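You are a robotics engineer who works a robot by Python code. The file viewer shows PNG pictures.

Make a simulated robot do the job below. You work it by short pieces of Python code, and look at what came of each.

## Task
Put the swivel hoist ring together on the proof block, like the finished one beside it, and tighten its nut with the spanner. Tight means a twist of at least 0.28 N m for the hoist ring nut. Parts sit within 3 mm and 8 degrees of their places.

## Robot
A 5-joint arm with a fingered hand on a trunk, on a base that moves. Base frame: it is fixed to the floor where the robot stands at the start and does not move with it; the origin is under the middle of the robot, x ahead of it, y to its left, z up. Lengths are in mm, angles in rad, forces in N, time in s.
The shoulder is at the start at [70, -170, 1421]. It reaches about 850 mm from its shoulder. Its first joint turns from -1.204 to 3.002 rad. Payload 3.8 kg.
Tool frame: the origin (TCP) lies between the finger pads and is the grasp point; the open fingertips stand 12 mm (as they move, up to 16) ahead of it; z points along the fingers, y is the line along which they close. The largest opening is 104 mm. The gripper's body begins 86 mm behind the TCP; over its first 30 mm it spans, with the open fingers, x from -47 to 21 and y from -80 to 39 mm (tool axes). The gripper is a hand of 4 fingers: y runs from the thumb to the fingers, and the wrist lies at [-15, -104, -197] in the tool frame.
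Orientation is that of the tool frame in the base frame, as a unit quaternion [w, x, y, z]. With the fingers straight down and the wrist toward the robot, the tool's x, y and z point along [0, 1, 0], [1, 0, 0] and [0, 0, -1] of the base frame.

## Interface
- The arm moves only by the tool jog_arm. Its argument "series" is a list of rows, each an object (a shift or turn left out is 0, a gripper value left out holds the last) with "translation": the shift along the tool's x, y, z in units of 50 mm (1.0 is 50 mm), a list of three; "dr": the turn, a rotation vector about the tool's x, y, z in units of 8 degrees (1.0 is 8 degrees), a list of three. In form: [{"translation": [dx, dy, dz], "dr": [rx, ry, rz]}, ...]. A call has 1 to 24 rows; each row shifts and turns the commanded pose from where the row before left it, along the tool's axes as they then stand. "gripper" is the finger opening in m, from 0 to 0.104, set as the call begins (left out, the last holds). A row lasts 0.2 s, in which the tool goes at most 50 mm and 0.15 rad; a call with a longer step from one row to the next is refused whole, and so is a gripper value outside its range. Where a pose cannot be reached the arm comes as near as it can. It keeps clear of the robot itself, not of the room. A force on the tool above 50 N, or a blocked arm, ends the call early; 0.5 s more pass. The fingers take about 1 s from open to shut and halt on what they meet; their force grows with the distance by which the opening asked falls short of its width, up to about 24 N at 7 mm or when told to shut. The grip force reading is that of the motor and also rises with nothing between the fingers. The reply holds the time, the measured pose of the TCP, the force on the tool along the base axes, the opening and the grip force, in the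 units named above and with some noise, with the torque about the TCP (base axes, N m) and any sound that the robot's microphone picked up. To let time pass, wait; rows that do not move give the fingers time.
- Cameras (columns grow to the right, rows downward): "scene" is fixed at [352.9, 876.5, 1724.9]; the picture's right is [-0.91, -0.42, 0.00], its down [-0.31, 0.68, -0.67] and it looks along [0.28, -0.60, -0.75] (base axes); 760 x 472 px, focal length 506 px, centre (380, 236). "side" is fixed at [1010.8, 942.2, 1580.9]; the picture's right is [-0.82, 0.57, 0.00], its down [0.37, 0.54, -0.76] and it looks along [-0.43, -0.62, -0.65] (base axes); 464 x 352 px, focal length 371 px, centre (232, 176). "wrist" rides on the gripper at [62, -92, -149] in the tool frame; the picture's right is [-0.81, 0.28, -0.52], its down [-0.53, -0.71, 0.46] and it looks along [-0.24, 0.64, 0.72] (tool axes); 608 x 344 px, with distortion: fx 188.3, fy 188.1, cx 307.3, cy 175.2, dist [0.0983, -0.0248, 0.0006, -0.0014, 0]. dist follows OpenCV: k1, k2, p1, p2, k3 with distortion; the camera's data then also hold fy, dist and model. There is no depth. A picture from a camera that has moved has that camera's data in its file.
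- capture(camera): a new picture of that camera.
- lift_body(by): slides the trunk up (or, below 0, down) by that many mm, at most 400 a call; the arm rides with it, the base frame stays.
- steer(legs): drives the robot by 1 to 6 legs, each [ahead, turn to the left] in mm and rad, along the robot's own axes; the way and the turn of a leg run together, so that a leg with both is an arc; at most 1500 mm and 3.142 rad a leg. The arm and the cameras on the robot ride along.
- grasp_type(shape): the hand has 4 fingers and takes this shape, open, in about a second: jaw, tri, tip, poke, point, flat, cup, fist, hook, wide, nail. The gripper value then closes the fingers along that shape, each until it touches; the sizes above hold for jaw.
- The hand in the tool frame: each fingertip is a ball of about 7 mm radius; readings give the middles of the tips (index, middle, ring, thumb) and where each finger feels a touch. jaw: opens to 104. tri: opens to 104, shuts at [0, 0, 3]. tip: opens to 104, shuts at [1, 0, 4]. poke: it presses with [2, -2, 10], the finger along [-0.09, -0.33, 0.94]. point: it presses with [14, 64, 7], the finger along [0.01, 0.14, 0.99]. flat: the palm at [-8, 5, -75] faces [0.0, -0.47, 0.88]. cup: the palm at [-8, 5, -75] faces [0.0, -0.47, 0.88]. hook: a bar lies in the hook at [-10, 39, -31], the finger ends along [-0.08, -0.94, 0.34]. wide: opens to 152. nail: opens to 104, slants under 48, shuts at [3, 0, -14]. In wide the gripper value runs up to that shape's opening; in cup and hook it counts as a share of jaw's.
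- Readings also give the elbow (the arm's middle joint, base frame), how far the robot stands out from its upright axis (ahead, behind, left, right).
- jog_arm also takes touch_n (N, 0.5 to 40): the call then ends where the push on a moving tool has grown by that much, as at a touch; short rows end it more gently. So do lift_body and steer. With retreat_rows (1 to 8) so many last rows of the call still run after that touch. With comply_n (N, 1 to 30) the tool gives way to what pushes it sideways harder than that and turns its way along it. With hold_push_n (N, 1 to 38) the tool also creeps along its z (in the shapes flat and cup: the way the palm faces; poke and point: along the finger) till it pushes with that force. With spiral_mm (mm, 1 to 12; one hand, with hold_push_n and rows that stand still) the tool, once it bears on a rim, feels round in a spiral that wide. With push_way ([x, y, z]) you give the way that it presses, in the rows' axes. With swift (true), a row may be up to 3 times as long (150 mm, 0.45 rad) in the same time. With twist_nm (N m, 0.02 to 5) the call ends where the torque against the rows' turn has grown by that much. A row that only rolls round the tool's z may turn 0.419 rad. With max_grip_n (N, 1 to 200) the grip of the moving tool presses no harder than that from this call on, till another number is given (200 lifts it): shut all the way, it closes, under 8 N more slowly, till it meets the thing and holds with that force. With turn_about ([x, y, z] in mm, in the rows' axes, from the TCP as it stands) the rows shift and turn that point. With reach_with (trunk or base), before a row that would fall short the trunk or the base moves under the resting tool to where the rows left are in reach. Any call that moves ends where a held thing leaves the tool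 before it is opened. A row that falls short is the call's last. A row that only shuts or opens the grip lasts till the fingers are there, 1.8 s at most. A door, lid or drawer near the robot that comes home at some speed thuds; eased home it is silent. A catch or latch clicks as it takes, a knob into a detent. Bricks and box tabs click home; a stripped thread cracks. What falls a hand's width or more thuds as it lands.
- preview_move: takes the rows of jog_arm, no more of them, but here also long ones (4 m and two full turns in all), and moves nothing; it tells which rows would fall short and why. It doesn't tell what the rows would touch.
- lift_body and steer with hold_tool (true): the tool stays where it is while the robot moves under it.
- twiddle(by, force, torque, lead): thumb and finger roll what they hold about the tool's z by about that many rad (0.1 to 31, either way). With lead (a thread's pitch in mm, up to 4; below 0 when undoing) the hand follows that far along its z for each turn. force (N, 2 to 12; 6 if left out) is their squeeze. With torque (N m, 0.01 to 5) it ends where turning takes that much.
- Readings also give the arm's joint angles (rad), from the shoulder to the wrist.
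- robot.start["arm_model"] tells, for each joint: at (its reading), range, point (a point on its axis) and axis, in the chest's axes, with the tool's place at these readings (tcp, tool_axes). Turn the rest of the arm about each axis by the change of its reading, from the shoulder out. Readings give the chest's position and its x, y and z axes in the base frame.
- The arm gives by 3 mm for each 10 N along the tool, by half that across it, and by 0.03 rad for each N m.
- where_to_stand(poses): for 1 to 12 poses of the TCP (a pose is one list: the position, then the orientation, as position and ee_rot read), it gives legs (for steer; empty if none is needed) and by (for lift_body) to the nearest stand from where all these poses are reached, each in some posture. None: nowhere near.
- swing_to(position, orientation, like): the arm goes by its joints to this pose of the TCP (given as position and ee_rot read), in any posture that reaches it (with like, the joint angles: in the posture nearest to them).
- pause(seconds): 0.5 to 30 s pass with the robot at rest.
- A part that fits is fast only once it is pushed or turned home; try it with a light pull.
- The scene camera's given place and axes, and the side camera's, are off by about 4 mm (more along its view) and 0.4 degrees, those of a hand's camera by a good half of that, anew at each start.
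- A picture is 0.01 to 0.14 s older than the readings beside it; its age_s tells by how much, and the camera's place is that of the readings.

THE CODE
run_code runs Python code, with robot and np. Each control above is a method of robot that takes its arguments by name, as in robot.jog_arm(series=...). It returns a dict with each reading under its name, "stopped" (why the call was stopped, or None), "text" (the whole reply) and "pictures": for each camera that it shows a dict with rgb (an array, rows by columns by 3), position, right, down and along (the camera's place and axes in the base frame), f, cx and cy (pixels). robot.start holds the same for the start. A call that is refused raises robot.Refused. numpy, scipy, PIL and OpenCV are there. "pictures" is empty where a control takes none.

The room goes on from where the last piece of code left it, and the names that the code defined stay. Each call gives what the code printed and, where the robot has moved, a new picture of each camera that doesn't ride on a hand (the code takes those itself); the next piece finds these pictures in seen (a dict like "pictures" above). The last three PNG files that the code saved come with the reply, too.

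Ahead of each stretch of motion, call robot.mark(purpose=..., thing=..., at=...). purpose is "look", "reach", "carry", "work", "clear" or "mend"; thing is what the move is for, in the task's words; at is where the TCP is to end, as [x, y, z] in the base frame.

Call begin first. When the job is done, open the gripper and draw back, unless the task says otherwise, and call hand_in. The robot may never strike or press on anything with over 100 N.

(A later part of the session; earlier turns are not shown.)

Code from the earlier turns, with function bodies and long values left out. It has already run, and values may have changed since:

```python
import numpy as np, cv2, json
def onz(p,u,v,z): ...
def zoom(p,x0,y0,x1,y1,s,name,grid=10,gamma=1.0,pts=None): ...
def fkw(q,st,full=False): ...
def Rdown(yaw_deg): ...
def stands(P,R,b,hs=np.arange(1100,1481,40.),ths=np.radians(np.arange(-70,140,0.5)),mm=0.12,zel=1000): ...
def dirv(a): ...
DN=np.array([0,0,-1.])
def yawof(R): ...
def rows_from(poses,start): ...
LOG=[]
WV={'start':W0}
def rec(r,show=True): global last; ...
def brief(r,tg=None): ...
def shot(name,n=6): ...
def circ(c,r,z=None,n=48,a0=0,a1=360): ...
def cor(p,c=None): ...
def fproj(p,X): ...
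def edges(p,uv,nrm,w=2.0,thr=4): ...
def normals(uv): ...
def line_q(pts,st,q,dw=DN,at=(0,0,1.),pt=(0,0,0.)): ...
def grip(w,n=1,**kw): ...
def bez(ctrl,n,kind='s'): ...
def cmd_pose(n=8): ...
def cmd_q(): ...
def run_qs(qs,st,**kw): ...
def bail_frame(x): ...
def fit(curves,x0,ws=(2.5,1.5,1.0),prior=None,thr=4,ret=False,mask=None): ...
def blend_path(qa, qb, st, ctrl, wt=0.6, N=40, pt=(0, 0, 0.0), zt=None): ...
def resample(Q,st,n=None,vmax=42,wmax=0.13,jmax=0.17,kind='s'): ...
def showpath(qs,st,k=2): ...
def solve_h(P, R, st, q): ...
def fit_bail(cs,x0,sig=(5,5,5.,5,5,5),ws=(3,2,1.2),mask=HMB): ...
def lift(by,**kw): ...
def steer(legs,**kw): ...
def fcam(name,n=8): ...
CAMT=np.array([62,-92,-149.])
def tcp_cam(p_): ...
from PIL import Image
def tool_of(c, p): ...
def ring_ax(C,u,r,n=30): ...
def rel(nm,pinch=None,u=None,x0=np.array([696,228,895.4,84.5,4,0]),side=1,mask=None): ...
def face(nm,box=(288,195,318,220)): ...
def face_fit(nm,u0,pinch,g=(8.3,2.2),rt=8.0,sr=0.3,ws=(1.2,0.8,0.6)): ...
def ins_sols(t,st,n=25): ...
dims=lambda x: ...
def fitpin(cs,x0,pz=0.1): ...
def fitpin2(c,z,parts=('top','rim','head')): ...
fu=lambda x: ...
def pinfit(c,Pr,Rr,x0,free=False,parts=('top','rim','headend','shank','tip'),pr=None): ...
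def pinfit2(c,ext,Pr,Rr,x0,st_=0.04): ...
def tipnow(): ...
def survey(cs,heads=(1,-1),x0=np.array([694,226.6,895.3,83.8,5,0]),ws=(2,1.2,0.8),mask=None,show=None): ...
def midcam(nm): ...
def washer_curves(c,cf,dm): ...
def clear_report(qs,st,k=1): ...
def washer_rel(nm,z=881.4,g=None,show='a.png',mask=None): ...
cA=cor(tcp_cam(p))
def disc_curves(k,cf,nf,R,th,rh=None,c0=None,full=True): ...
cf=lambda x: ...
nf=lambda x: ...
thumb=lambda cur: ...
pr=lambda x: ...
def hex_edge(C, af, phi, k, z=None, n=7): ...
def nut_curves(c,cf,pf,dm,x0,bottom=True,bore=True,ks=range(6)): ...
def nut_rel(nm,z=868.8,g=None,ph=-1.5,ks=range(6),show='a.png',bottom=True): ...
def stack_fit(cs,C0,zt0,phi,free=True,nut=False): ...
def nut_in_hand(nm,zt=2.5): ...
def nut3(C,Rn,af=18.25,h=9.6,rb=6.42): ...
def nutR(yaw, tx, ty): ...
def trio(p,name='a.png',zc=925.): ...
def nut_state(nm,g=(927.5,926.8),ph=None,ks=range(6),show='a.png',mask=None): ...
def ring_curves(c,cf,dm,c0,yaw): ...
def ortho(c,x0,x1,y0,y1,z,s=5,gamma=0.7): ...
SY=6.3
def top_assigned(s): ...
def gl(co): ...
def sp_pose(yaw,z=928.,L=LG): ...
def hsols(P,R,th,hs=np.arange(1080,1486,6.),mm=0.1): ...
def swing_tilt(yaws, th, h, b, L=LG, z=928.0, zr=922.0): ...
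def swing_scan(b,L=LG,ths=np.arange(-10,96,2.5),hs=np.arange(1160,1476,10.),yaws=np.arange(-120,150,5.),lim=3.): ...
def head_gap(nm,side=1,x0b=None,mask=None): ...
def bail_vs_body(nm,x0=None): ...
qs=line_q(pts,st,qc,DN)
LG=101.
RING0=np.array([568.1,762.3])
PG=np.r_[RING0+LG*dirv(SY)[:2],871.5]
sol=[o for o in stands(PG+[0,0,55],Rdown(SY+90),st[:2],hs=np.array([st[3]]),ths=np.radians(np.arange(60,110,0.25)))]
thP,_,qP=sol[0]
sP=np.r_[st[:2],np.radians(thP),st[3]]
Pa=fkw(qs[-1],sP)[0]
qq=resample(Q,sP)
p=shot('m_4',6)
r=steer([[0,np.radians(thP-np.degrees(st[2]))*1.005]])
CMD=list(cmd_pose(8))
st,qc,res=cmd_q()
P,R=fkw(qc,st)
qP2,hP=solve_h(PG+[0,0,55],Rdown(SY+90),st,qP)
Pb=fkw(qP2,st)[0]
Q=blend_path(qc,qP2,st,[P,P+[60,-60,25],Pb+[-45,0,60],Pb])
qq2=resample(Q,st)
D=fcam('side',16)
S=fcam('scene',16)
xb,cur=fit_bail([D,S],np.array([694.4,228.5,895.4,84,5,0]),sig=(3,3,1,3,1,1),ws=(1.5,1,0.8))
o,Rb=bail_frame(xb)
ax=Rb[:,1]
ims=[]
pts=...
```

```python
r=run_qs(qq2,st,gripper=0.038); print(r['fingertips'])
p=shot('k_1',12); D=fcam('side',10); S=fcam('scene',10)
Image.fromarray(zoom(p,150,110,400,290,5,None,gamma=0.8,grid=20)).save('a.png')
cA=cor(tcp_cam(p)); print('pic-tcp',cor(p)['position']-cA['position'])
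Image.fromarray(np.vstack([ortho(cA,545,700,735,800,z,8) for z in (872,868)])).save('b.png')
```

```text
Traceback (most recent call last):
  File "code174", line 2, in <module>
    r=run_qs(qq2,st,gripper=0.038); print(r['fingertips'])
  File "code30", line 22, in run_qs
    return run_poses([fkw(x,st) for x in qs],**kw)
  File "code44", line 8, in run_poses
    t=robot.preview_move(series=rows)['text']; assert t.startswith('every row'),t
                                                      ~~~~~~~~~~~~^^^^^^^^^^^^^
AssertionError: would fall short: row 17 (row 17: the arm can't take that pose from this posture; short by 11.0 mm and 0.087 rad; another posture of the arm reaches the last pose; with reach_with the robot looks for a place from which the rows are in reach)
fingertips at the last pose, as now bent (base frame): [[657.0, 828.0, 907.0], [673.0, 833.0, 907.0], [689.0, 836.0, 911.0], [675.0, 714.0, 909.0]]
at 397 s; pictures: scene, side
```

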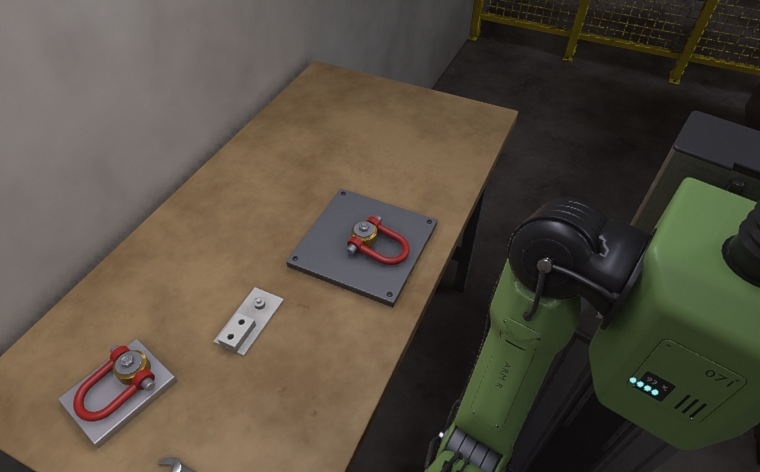

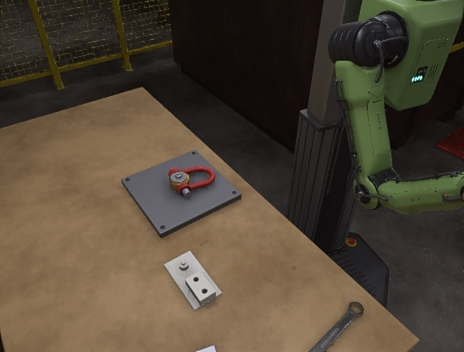

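```python
J=np.array([np.array(l['joint angles'])[[0,1,3,5,6]] for l in LOG if 'joint angles' in l]); print(J[J[:,1].argsort()[-6:]])
print([ (j['range']) for j in robot.start['arm_model']['joints']] if 'joints' in robot.start['arm_model'] else robot.start['arm_model'])
for i,x in enumerate(qq2): print(i+1,x)
def prev(qs,st):
    rows=rows_from([fkw(x,st) for x in qs],CMD); return robot.preview_move(series=rows)['text'].split('\n')[0]
for n in (15,16,17,18): print(n,prev(qq2[:n],st))
print(prev(qq2[:16]+qq2[17:],st))
```

```text
[[-0.95  1.95  1.71  0.48  1.07]
 [-0.95  1.95  1.72  0.47  1.07]
 [-0.95  1.95  1.72  0.47  1.07]
 [-0.95  1.95  1.72  0.47  1.07]
 [-0.95  1.95  1.71  0.48  1.07]
 [-0.95  1.95  1.71  0.48  1.07]]
{'at': [-0.92502, 1.87082, 0.0, 1.79821, 0.0, -0.22759, 1.87082], 'range': [[-1.15192, 2.96706], [-0.40143, 2.56563], [0.0, 0.0], [0.03491, 2.51327], [0.0, 0.0], [-2.00713, 2.00713], [-3.00197, 3.00197]], 'point': [[69.9, -100.0, 0.1], [69.9, -169.2, 0.1], [94.0, -266.5, 18.3], [167.9, -493.5, 36.9], [227.1, -501.6, -37.5], [329.9, -460.1, -195.2], [363.0, -460.1, -239.1]], 'axis': [[0.0, -1.0, 0.0003], [-0.6019, 0.0002, 0.7986], [0.0, 0.0, 0.0], [0.7629, 0.2957, 0.5749], [0.0, 0.0, 0.0], [0.7629, 0.2957, 0.5749], [0.6019, -0.0003, -0.7986]], 'slides': [False, False, False, False, False, False, False], 'tcp': [434.3, -445.2, -392.4], 'tool_axes': [[0.0, 1.0, -0.0003], [1.0, 0.0, 0.0001], [0.0001, -0.0003, -1.0]]}
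1 [ 0.36 -0.04  2.02 -1.71 -0.04]
2 [ 0.33 -0.02  2.06 -1.69  0.01]
3 [ 0.29  0.    2.11 -1.65  0.08]
4 [ 0.24  0.04  2.17 -1.61  0.17]
5 [ 0.18  0.1   2.23 -1.54  0.27]
6 [ 0.1   0.19  2.28 -1.46  0.41]
7 [ 0.01  0.32  2.32 -1.35  0.56]
8 [-0.08  0.48  2.33 -1.23  0.7 ]
9 [-0.17  0.64  2.32 -1.11  0.82]
10 [-0.25  0.8   2.29 -1.01  0.93]
11 [-0.32  0.96  2.26 -0.9   1.03]
12 [-0.4   1.12  2.21 -0.78  1.13]
13 [-0.47  1.27  2.14 -0.66  1.22]
14 [-0.55  1.42  2.07 -0.53  1.32]
15 [-0.62  1.56  1.98 -0.39  1.41]
16 [-0.69  1.67  1.9  -0.26  1.49]
17 [-0.74  1.76  1.83 -0.14  1.56]
18 [-0.8   1.84  1.76 -0.04  1.62]
19 [-0.84  1.9   1.7   0.04  1.67]
20 [-0.87  1.95  1.66  0.11  1.71]
15 every row is in reach
16 every row is in reach
17 would fall short: row 17 (row 17: the arm can't take that pose from this posture; short by 11.0 mm and 0.087 rad; another posture of the arm reaches the last pose; with reach_with the robot looks for a place from which the rows are in reach)
18 would fall short: row 17 (row 17: the arm can't take that pose from this posture; short by 11.0 mm and 0.087 rad; another posture of the arm reaches the last pose; with reach_with the robot looks for a place from which the rows are in reach)
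would fall short: row 17 (row 17: the arm can't take that pose from this posture; short by 19.0 mm and 0.175 rad; another posture of the arm reaches the last pose; with reach_with the robot looks for a place from which the rows are in reach)
at 397 s; pictures: scene, side
```

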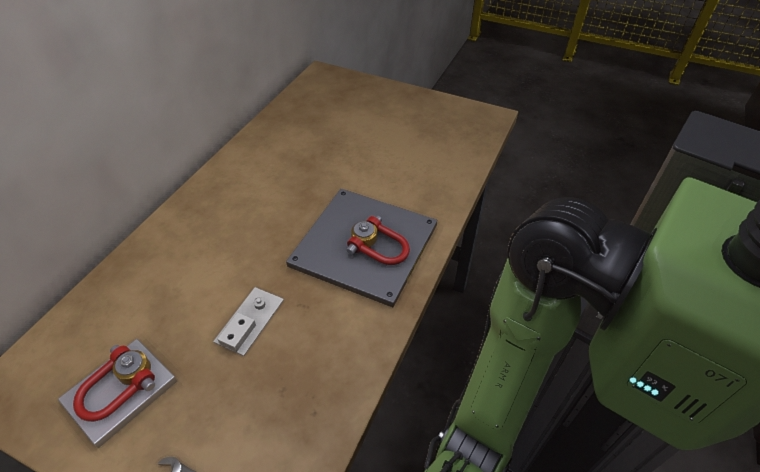

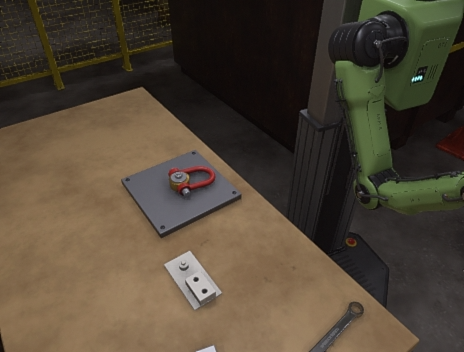

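```python
print(prev(resample(Q,st,n=24),st))
cands={}
for nm,ctrl,wt in (('a',[P,P+[60,-60,25],Pb+[-45,0,60],Pb],1.5),('b',[P,P+[60,-80,10],Pb+[-40,-40,30],Pb],0.6),('c',[P,P+[60,-80,0],Pb+[-70,-60,10],Pb],1.2),('d',[P,P+[60,-60,25],Pb+[-45,0,60],Pb],3.0)):
    Q_=blend_path(qc,qP2,st,ctrl,wt=wt); q_=resample(Q_,st); cands[nm]=q_
    print(nm,len(q_),prev(q_[:24],st)[:110]); print(np.array(q_[-8:]).T)
```

```text
every row is in reach
a 20 every row is in reach
[[-0.49 -0.57 -0.64 -0.7  -0.75 -0.8  -0.84 -0.87]
 [ 1.31  1.45  1.57  1.67  1.76  1.84  1.9   1.95]
 [ 2.11  2.03  1.96  1.88  1.81  1.75  1.7   1.66]
 [-0.68 -0.53 -0.39 -0.26 -0.14 -0.04  0.05  0.11]
 [ 1.32  1.4   1.47  1.54  1.59  1.64  1.68  1.71]]
b 20 would fall short: row 16 (row 16: the arm can't take that pose from this posture; short by 5.0 mm and 0.035 ra
[[-0.55 -0.62 -0.68 -0.73 -0.78 -0.81 -0.85 -0.87]
 [ 1.34  1.48  1.6   1.7   1.78  1.85  1.91  1.95]
 [ 2.14  2.05  1.97  1.89  1.82  1.75  1.7   1.66]
 [-0.69 -0.54 -0.4  -0.27 -0.15 -0.05  0.04  0.11]
 [ 1.26  1.35  1.44  1.51  1.57  1.63  1.68  1.71]]
c 20 every row is in reach
[[-0.58 -0.64 -0.69 -0.74 -0.78 -0.82 -0.85 -0.87]
 [ 1.33  1.47  1.59  1.69  1.77  1.84  1.9   1.95]
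 [ 2.14  2.06  1.98  1.9   1.82  1.76  1.7   1.66]
 [-0.69 -0.54 -0.4  -0.27 -0.15 -0.05  0.04  0.11]
 [ 1.3   1.39  1.47  1.53  1.59  1.64  1.68  1.71]]
d 22 every row is in reach
[[-0.53 -0.6  -0.66 -0.72 -0.77 -0.81 -0.85 -0.87]
 [ 1.36  1.48  1.59  1.69  1.77  1.84  1.9   1.95]
 [ 2.06  2.    1.93  1.86  1.8   1.74  1.69  1.66]
 [-0.65 -0.5  -0.37 -0.24 -0.13 -0.03  0.05  0.11]
 [ 1.4   1.47  1.52  1.58  1.62  1.66  1.69  1.71]]
at 397 s; pictures: scene, side
```

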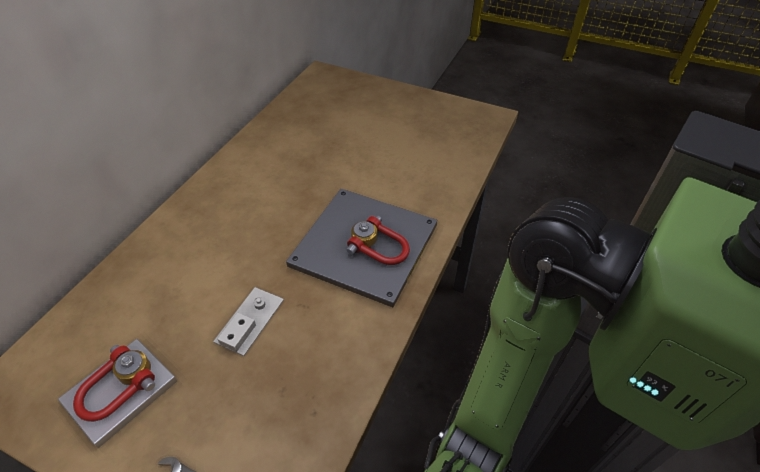

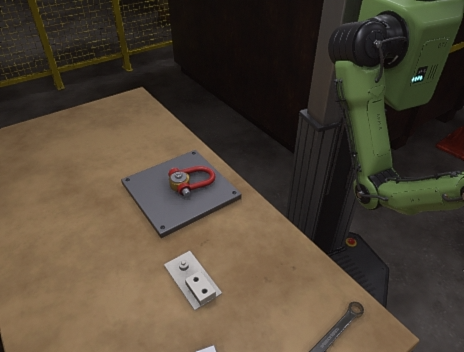

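```python
qq2=resample(Q,st,n=24)
r=run_qs(qq2,st,gripper=0.038); print(r['fingertips'],r['joint angles'])
p=shot('k_1',12); D=fcam('side',10); S=fcam('scene',10)
Image.fromarray(zoom(p,150,110,400,290,5,None,gamma=0.8,grid=20)).save('a.png')
cA=cor(tcp_cam(p)); print('pic-tcp',cor(p)['position']-cA['position'])
Image.fromarray(np.vstack([ortho(cA,545,700,735,800,z,8) for z in (872,868)])).save('b.png')
```

```text
t 401.9 P [669.4 774.6 910. ] yaw 96.3 z [0.0, -0.002, -1.0] F [-0.5, 1.0, -0.2] T [-0.04, 0.01, -0.05] grip 37.1/0.0 h 1267.6 stop None err [ 0.91  1.22 -1.22] [-0.002, -0.0, 0.0]
   > joints allow a turn about the tool's z of: [0.0, 0.0]
[[7.2, 25.2, 4.9], [-11.1, 25.9, 4.1], [-26.6, 26.9, 1.0], [0.2, -26.1, 3.3]] [-0.874, 1.953, 0.0, 1.656, 0.0, 0.112, 1.712]
pic-tcp [-0.04 -1.3   0.73]
at 402 s; pictures: scene, side, a.png, b.png
```

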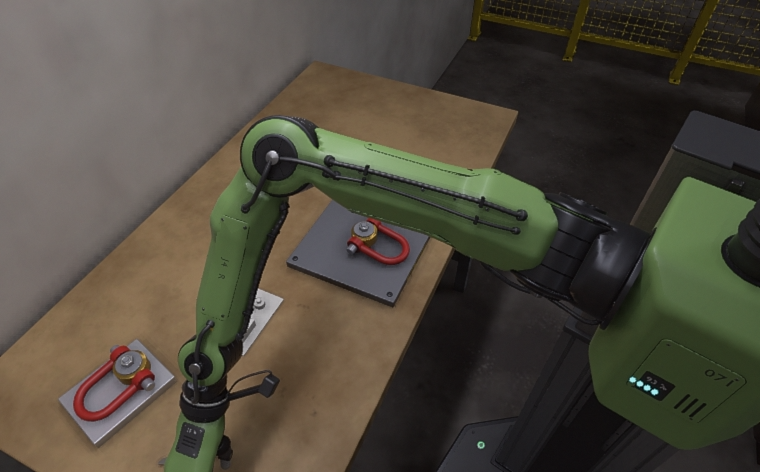

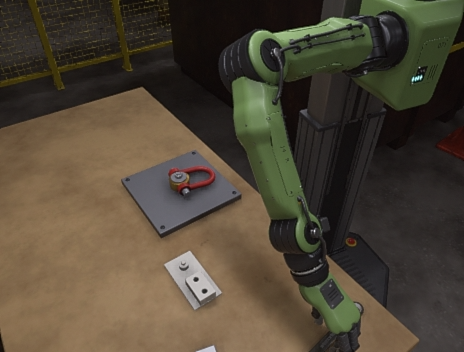

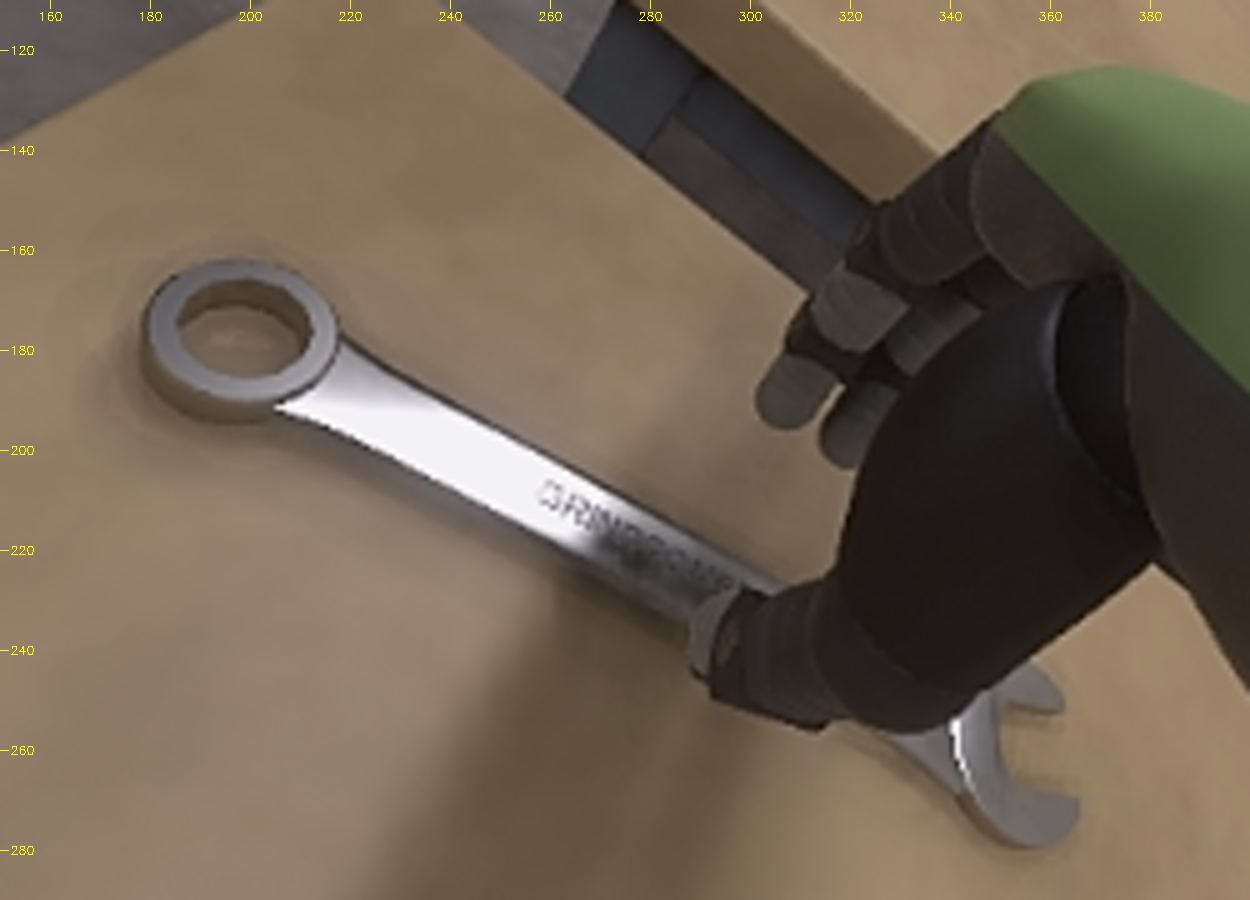

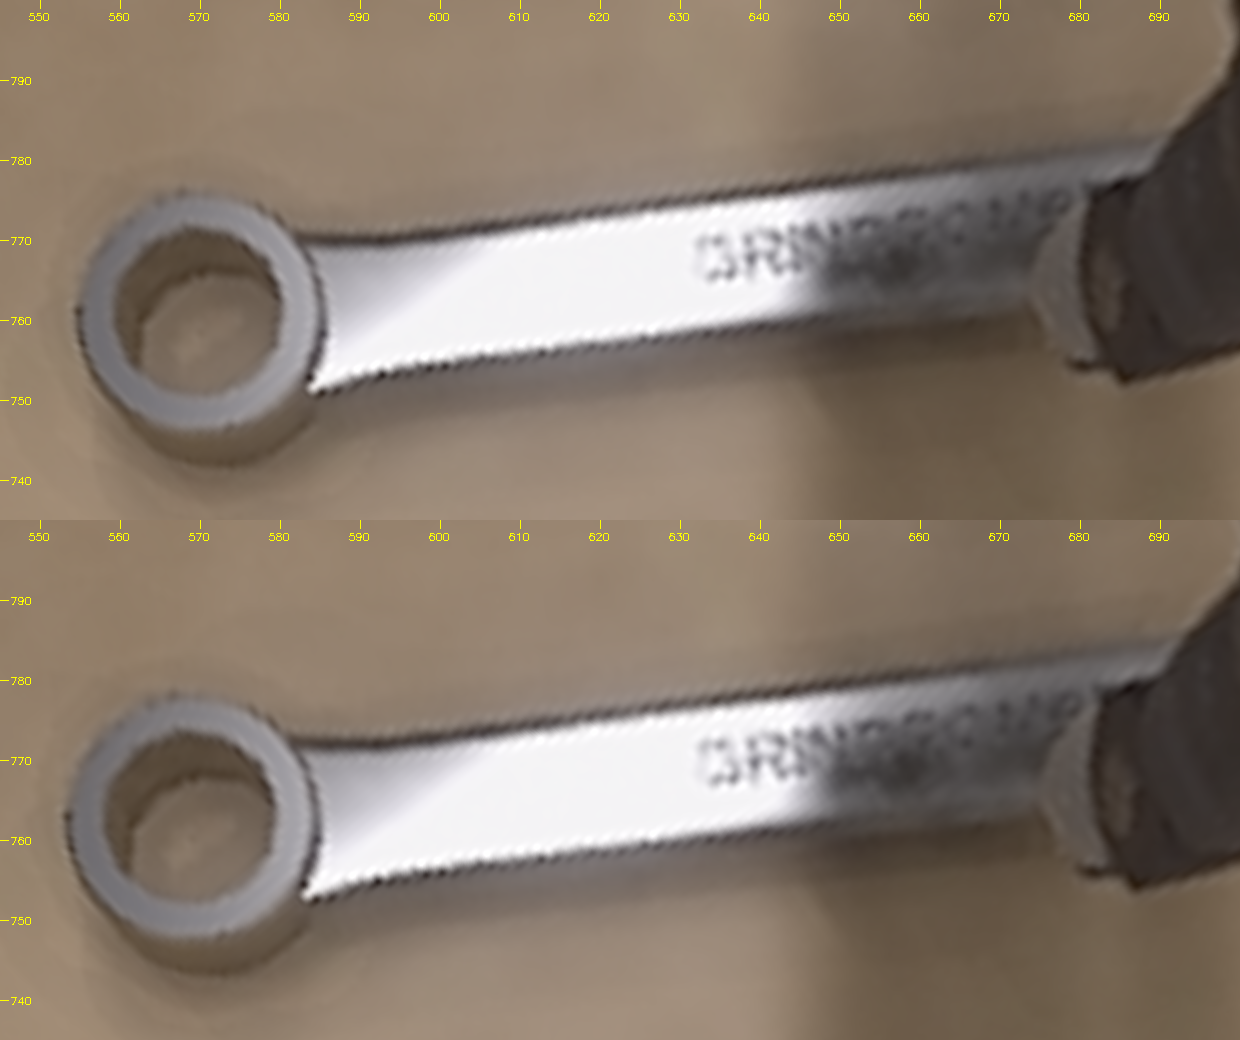

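```python
r=lift(-43,touch_n=4.0); print(r['fingertips'])
p=shot('k_2',20)
Image.fromarray(zoom(p,170,120,390,280,6,None,gamma=0.8,grid=20)).save('a.png')
cA=cor(tcp_cam(p)); print('pic-tcp',cor(p)['position']-cA['position'])
Image.fromarray(np.hstack([ortho(cA,550,590,741,781,872,18,0.6),ortho(cor(tcp_cam(WV['k_1'])),550,590,741,781,872,18,0.6)])).save('b.png')
```

```text
t 405.0 P [668.6 774.3 872. ] yaw 96.3 z [0.0, 0.0, -1.0] F [-0.4, -0.6, 1.7] T [0.01, 0.03, -0.01] grip 37.2/0.0 h 1228.2 stop the force on the tool changed by as much as was asked; the commanded pose is now the measured one err [0. 0. 0.] [0.0, 0.0, 0.0]
   > touch: [[9.6, 26.9, 11.6], -, -, [4.6, -30.2, 11.5]]
   > stopped: the force on the tool changed by as much as was asked; the commanded pose is now the measured one
[[6.4, 26.4, 4.3], [-11.1, 25.9, 4.1], [-26.6, 26.9, 1.0], [-0.1, -26.8, 2.7]]
pic-tcp [ 1.14 -2.09 -0.78]
at 405 s; pictures: scene, side, a.png, b.png
```

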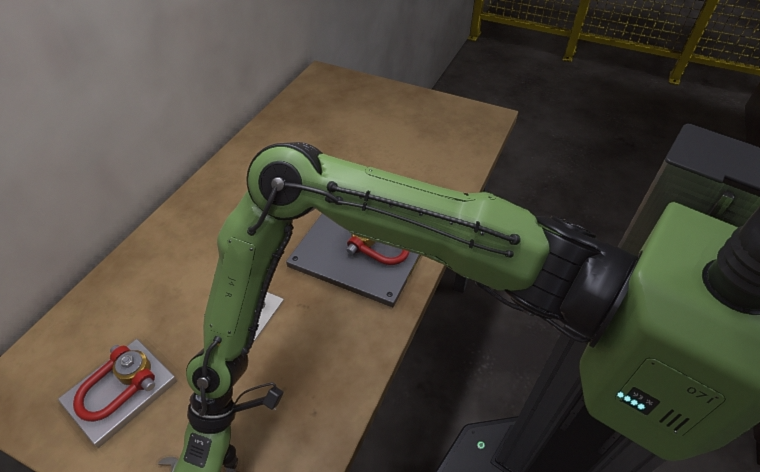

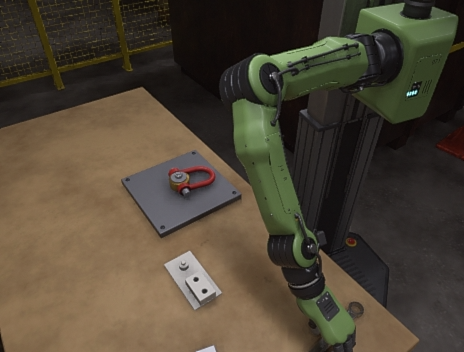

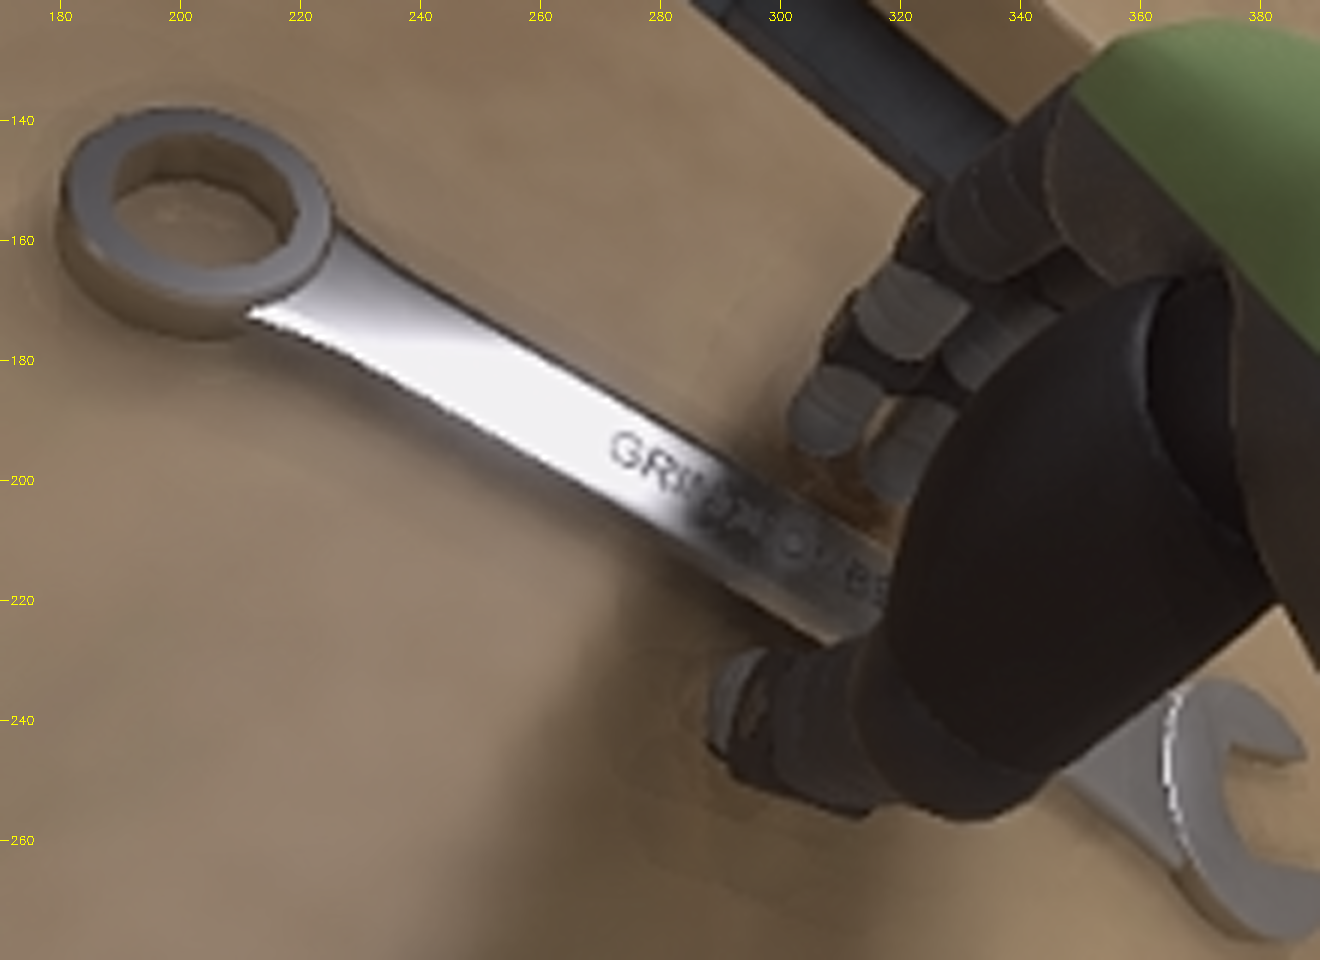

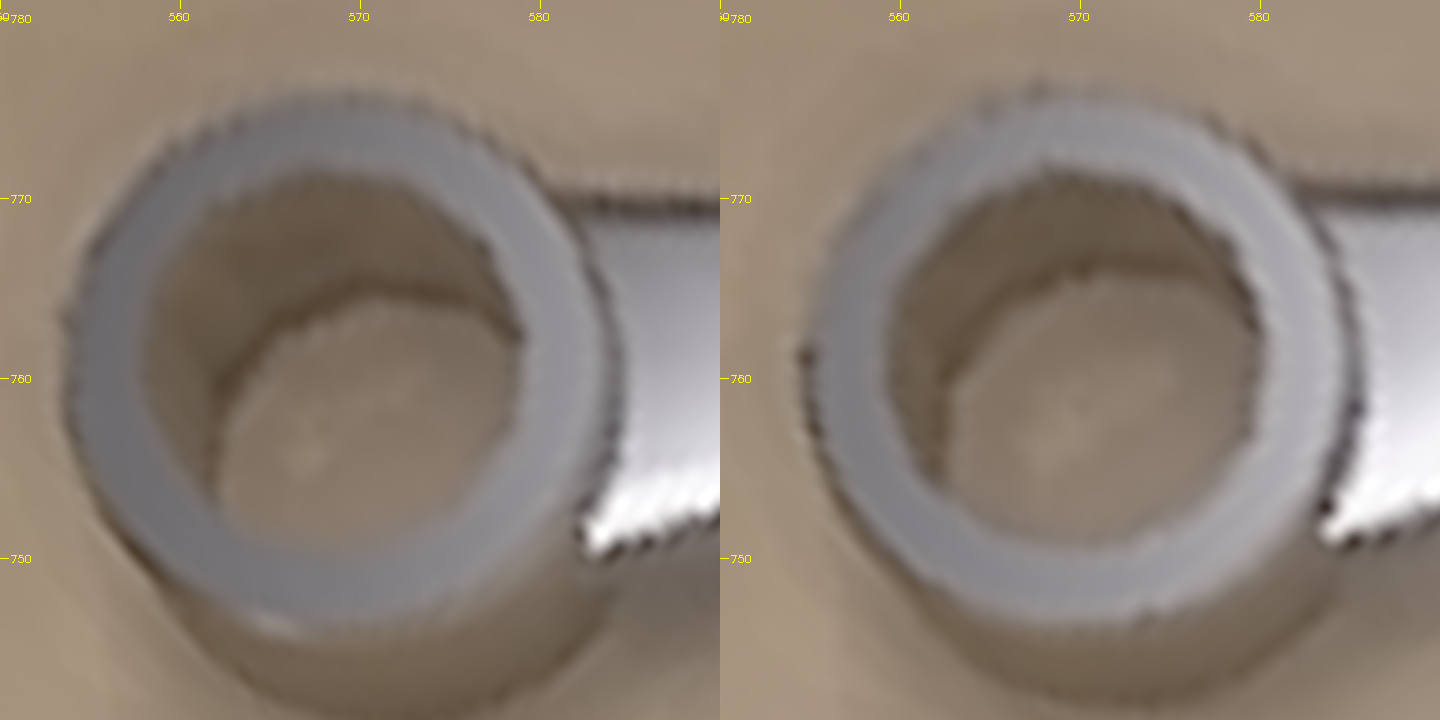

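```python
def bore_profile(nm,C,z,rr=10.5):
    c=cor(tcp_cam(WV[nm]))
    x=fit([(c,lambda x:circ([x[0],x[1],z],x[2],n=72))],[C[0],C[1],rr],ws=(2,1.5,1.2),thr=3)
    a=np.arange(0,360,2.5); X=circ([x[0],x[1],z],x[2],n=len(a)); uv=fproj(c,X); e,ok=edges(c,uv,normals(uv),1.4,3)
    E=np.array([onz(c,u,v,z) for u,v in e]); rad=np.hypot(*(E[:,:2]-x[:2]).T); ang=np.arctan2(*(E[:,:2]-x[:2]).T[::-1])
    for k in (6,12,24):
        A=np.c_[np.ones(ok.sum()),np.cos(k*ang[ok]),np.sin(k*ang[ok]),np.cos(2*ang[ok]),np.sin(2*ang[ok])]; s=np.linalg.lstsq(A,rad[ok],rcond=None)[0]
        print('  k',k,'mean %.2f amp %.2f max at %.1f deg'%(s[0],np.hypot(s[1],s[2]),np.degrees(np.arctan2(s[2],s[1]))/k%(360/k)))
    return x,np.degrees(ang[ok])%360,rad[ok]
im=np.full((500,1460,3),255,np.uint8)
for nm,C,col in (('k_2',(568.4,760.8),(255,0,0)),('k_1',(569.7,761.1),(0,0,255))):
    x,a,rad=bore_profile(nm,C,872)
    for u,v in zip(a,rad): cv2.circle(im,(int(10+4*u),int(250-(v-10.5)*200)),3,col,-1)
for k in range(13): cv2.line(im,(int(10+4*(6+30*k)),0),(int(10+4*(6+30*k)),500),(200,200,200),1)
for v in (10,10.5,11): cv2.line(im,(0,int(250-(v-10.5)*200)),(1460,int(250-(v-10.5)*200)),(200,200,200),1)
Image.fromarray(im).save('a.png')
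Image.fromarray(np.hstack([ortho(cor(tcp_cam(WV[n])),735,795,755,815,867.8,12,0.6) for n in ('k_2','k_1')])).save('b.png')
ims=[]
for nm in ('u_2','u_8','u_3'):
    c=cor(WV[nm]); uv=fproj(c,np.array([[568.2,762.5,869.]]))[0].astype(int); a=zoom(c,uv[0]-14,uv[1]-12,uv[0]+14,uv[1]+14,18,None,grid=0).astype(float); ims.append(np.clip((a-70)*3,0,255).astype(np.uint8))
Image.fromarray(np.hstack(ims)).save('c.png')
```

```text
fit [568.48 760.98  10.61] n 72 med 0.12
  k 6 mean 10.61 amp 0.05 max at 8.1 deg
  k 12 mean 10.61 amp 0.12 max at 8.2 deg
  k 24 mean 10.61 amp 0.04 max at 7.0 deg
fit [569.78 760.98  10.61] n 72 med 0.09
  k 6 mean 10.62 amp 0.05 max at 39.5 deg
  k 12 mean 10.62 amp 0.13 max at 7.5 deg
  k 24 mean 10.62 amp 0.02 max at 6.8 deg
at 405 s; pictures: a.png, b.png, c.png
```

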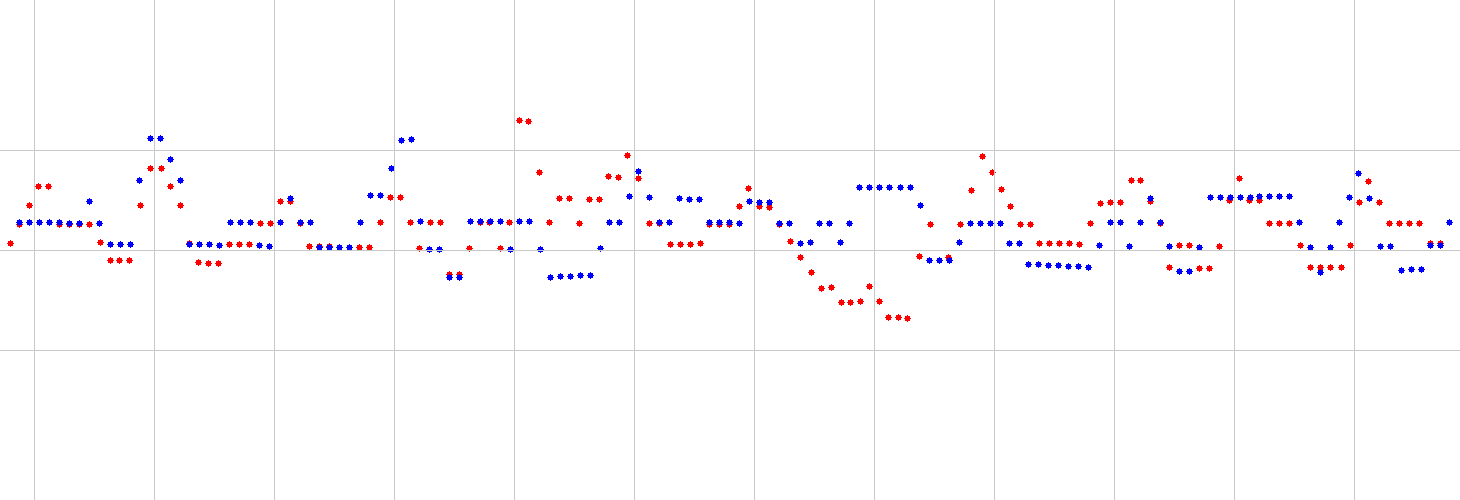

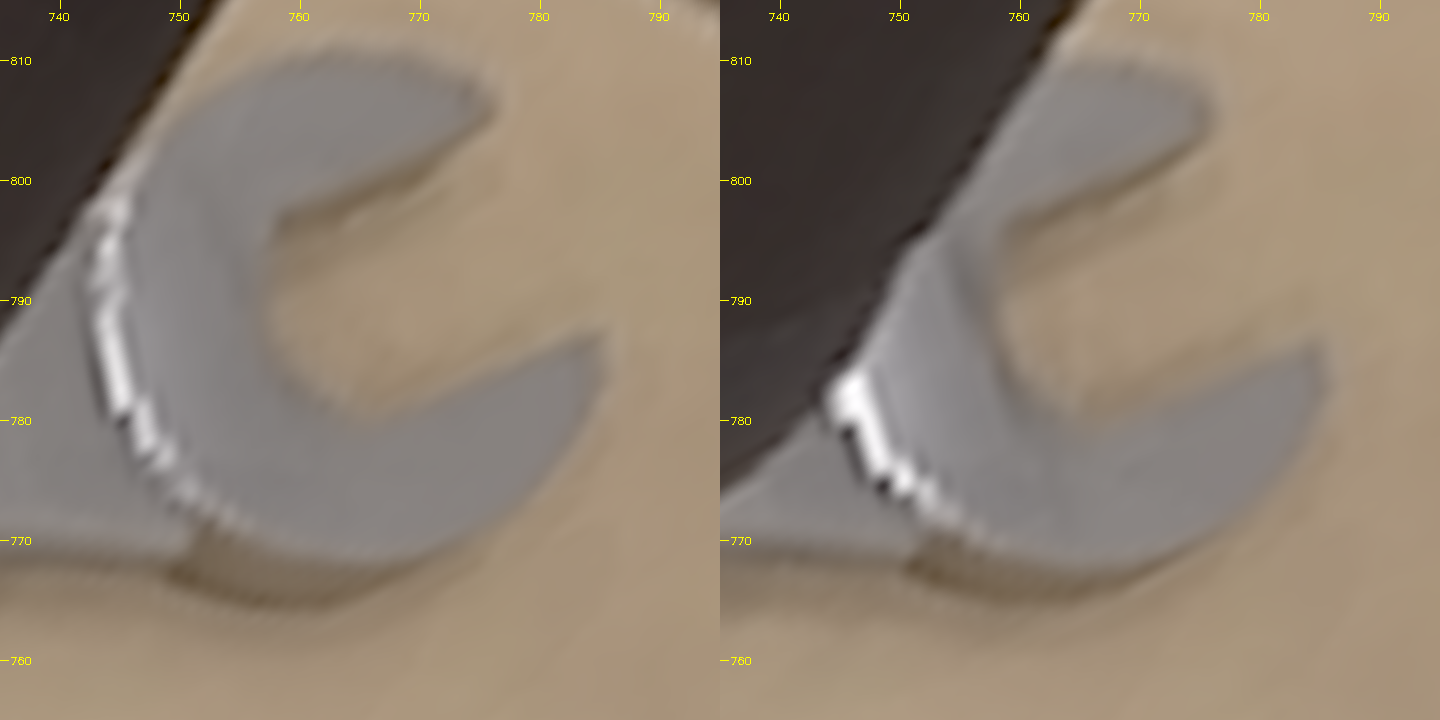

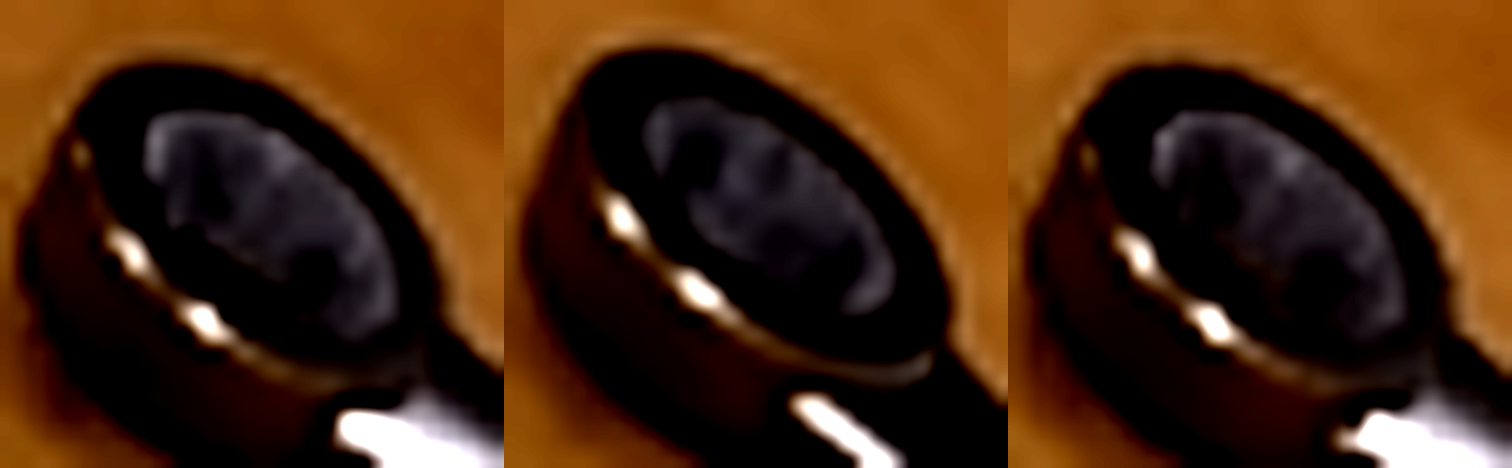

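```python
r=grip(0.0,6,max_grip_n=16)
p=shot('k_3',8)
Image.fromarray(zoom(p,170,120,400,290,6,None,gamma=0.8,grid=20)).save('a.png')
```

```text
t 406.7 P [668.5 775.2 874.6] yaw 96.2 z [0.006, 0.002, -1.0] F [0.1, -2.1, 12.7] T [-0.04, -0.02, 0.02] grip 12.2/10.0 h 1228.0 stop None
   > mean force: [0.07, -0.69, 4.26]
   > touch: [[6.4, 6.2, 8.5], [-13.2, 8.2, 9.5], [-30.4, 5.6, 7.6], [-3.0, -10.7, 8.8]]
   > joints allow a turn about the tool's z of: [0.0, 0.0]
   tips [[4.4, 7.8, 2.7], [-10.6, 11.6, 3.0], [-27.8, 8.4, 0.6], [0.0, -11.0, 1.9]]
at 407 s; pictures: scene, side, a.png
```

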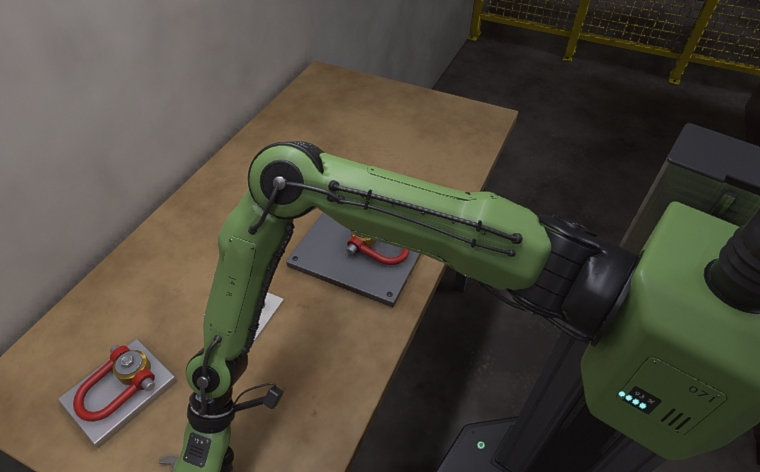

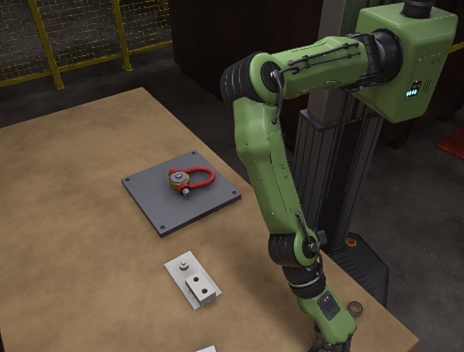

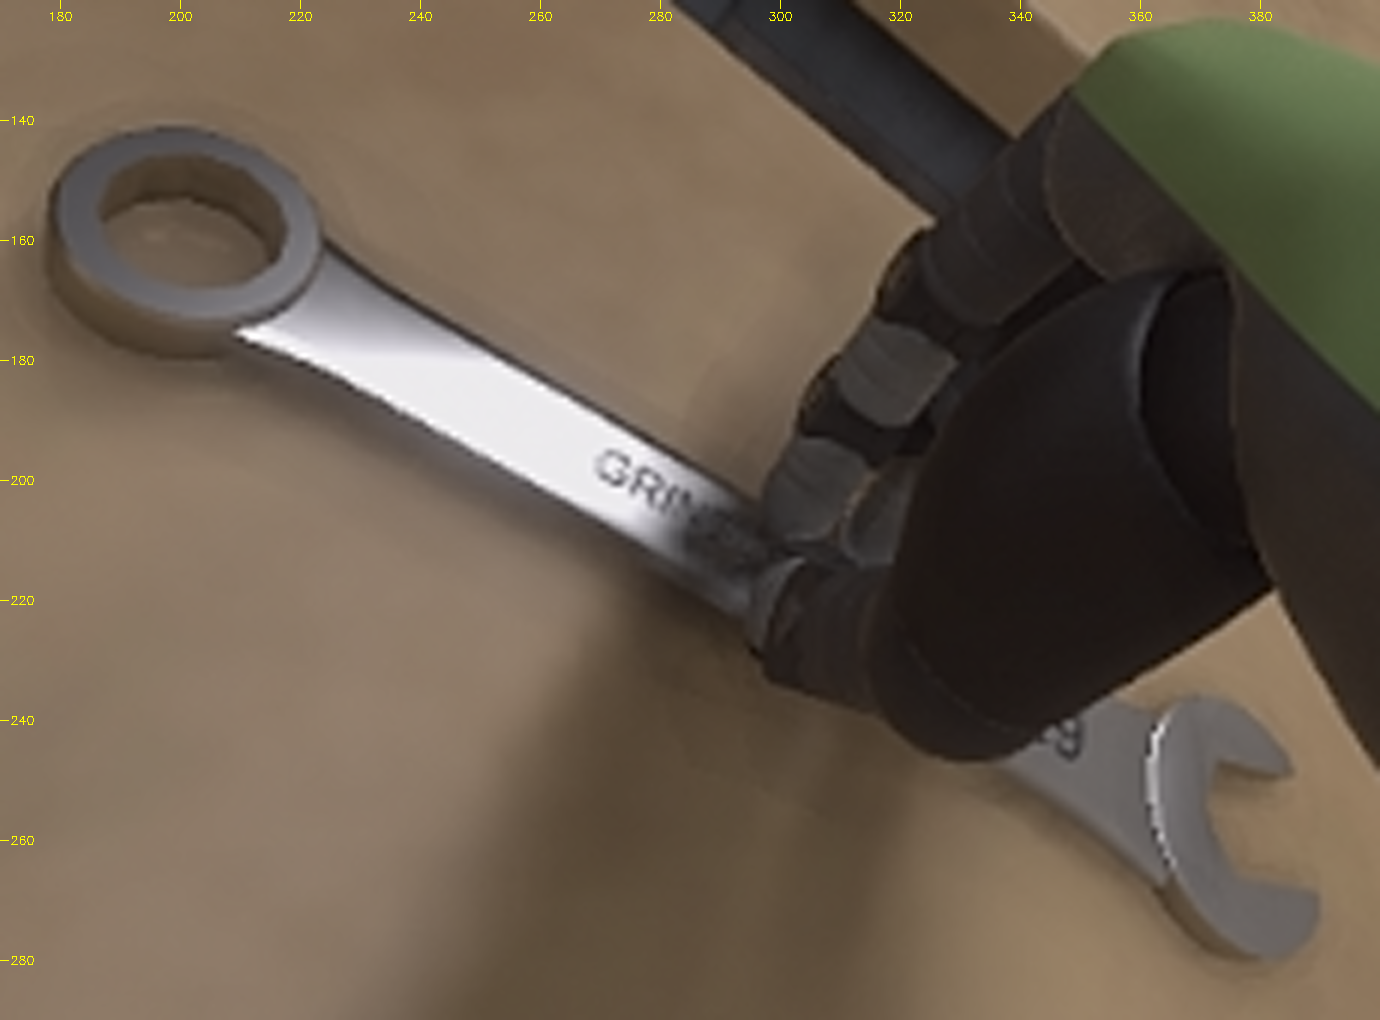

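```python
robot.mark(purpose='mend',thing='spanner',at=[668.5,773.,872.])
r=grip(0.04,2)
r=lift(14)
r=rec(robot.grasp_type(shape='nail'),False); brief(r); print(r['fingertips'])
r=grip(0.029,1)
p=shot('k_4',10); D=fcam('side',10)
Image.fromarray(zoom(p,170,120,400,290,6,None,gamma=0.8,grid=20)).save('a.png')
cA=cor(tcp_cam(p)); print('pic-tcp',cor(p)['position']-cA['position'])
Image.fromarray(np.vstack([ortho(cor(tcp_cam(WV[n])),545,795,740,815,866.5,5.5) for n in ('k_1','k_2','k_4')])).save('b.png')
```

```text
t 409.4 P [670.4 776.1 874.6] yaw 96.2 z [0.0, -0.002, -1.0] F [0.8, -0.2, -0.2] T [0.03, -0.01, 0.0] grip 39.3/0.0 h 1227.7 stop None
   > mean force: [-0.07, -0.35, 0.66]
   > joints allow a turn about the tool's z of: [0.0, 0.0]
   tips [[5.6, 27.8, 4.0], [-11.0, 26.9, 4.3], [-27.0, 27.1, 0.2], [0.0, -29.3, 3.2]]
t 410.3 P [670.3 777.6 888.4] yaw 96.2 z [0.0, -0.004, -1.0] F [-0.3, 0.1, 0.6] T [0.01, 0.04, -0.01] grip 39.3/0.0 h 1241.8 stop None err [1.7 3.3 2.4] [-0.004, -0.0, -0.002]
t 411.2 P [670.2 777.8 888.8] yaw 96.2 z [0.0, -0.002, -1.0] F [0.1, 0.0, 0.2] T [-0.03, 0.01, -0.03] grip 101.3/0.1 h 1241.8 stop None
[[0.0, 57.0, 3.3], [-9.1, -4.1, -44.0], [-25.2, -8.3, -53.2], [0.4, -58.8, 1.6]]
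t 413.3 P [670.2 777.8 888.8] yaw 96.2 z [0.0, -0.004, -1.0] F [-0.4, 0.3, -0.9] T [-0.02, 0.01, 0.0] grip 29.5/0.0 h 1241.8 stop None
   > mean force: [-0.04, -0.02, 0.0]
   > joints allow a turn about the tool's z of: [0.0, 0.0]
   tips [[2.5, 22.4, -13.2], [-8.8, -4.3, -46.5], [-25.0, -7.1, -54.6], [1.9, -23.9, -15.2]]
pic-tcp [ 0.37 -1.29  0.14]
at 413 s; pictures: scene, side, a.png, b.png
```

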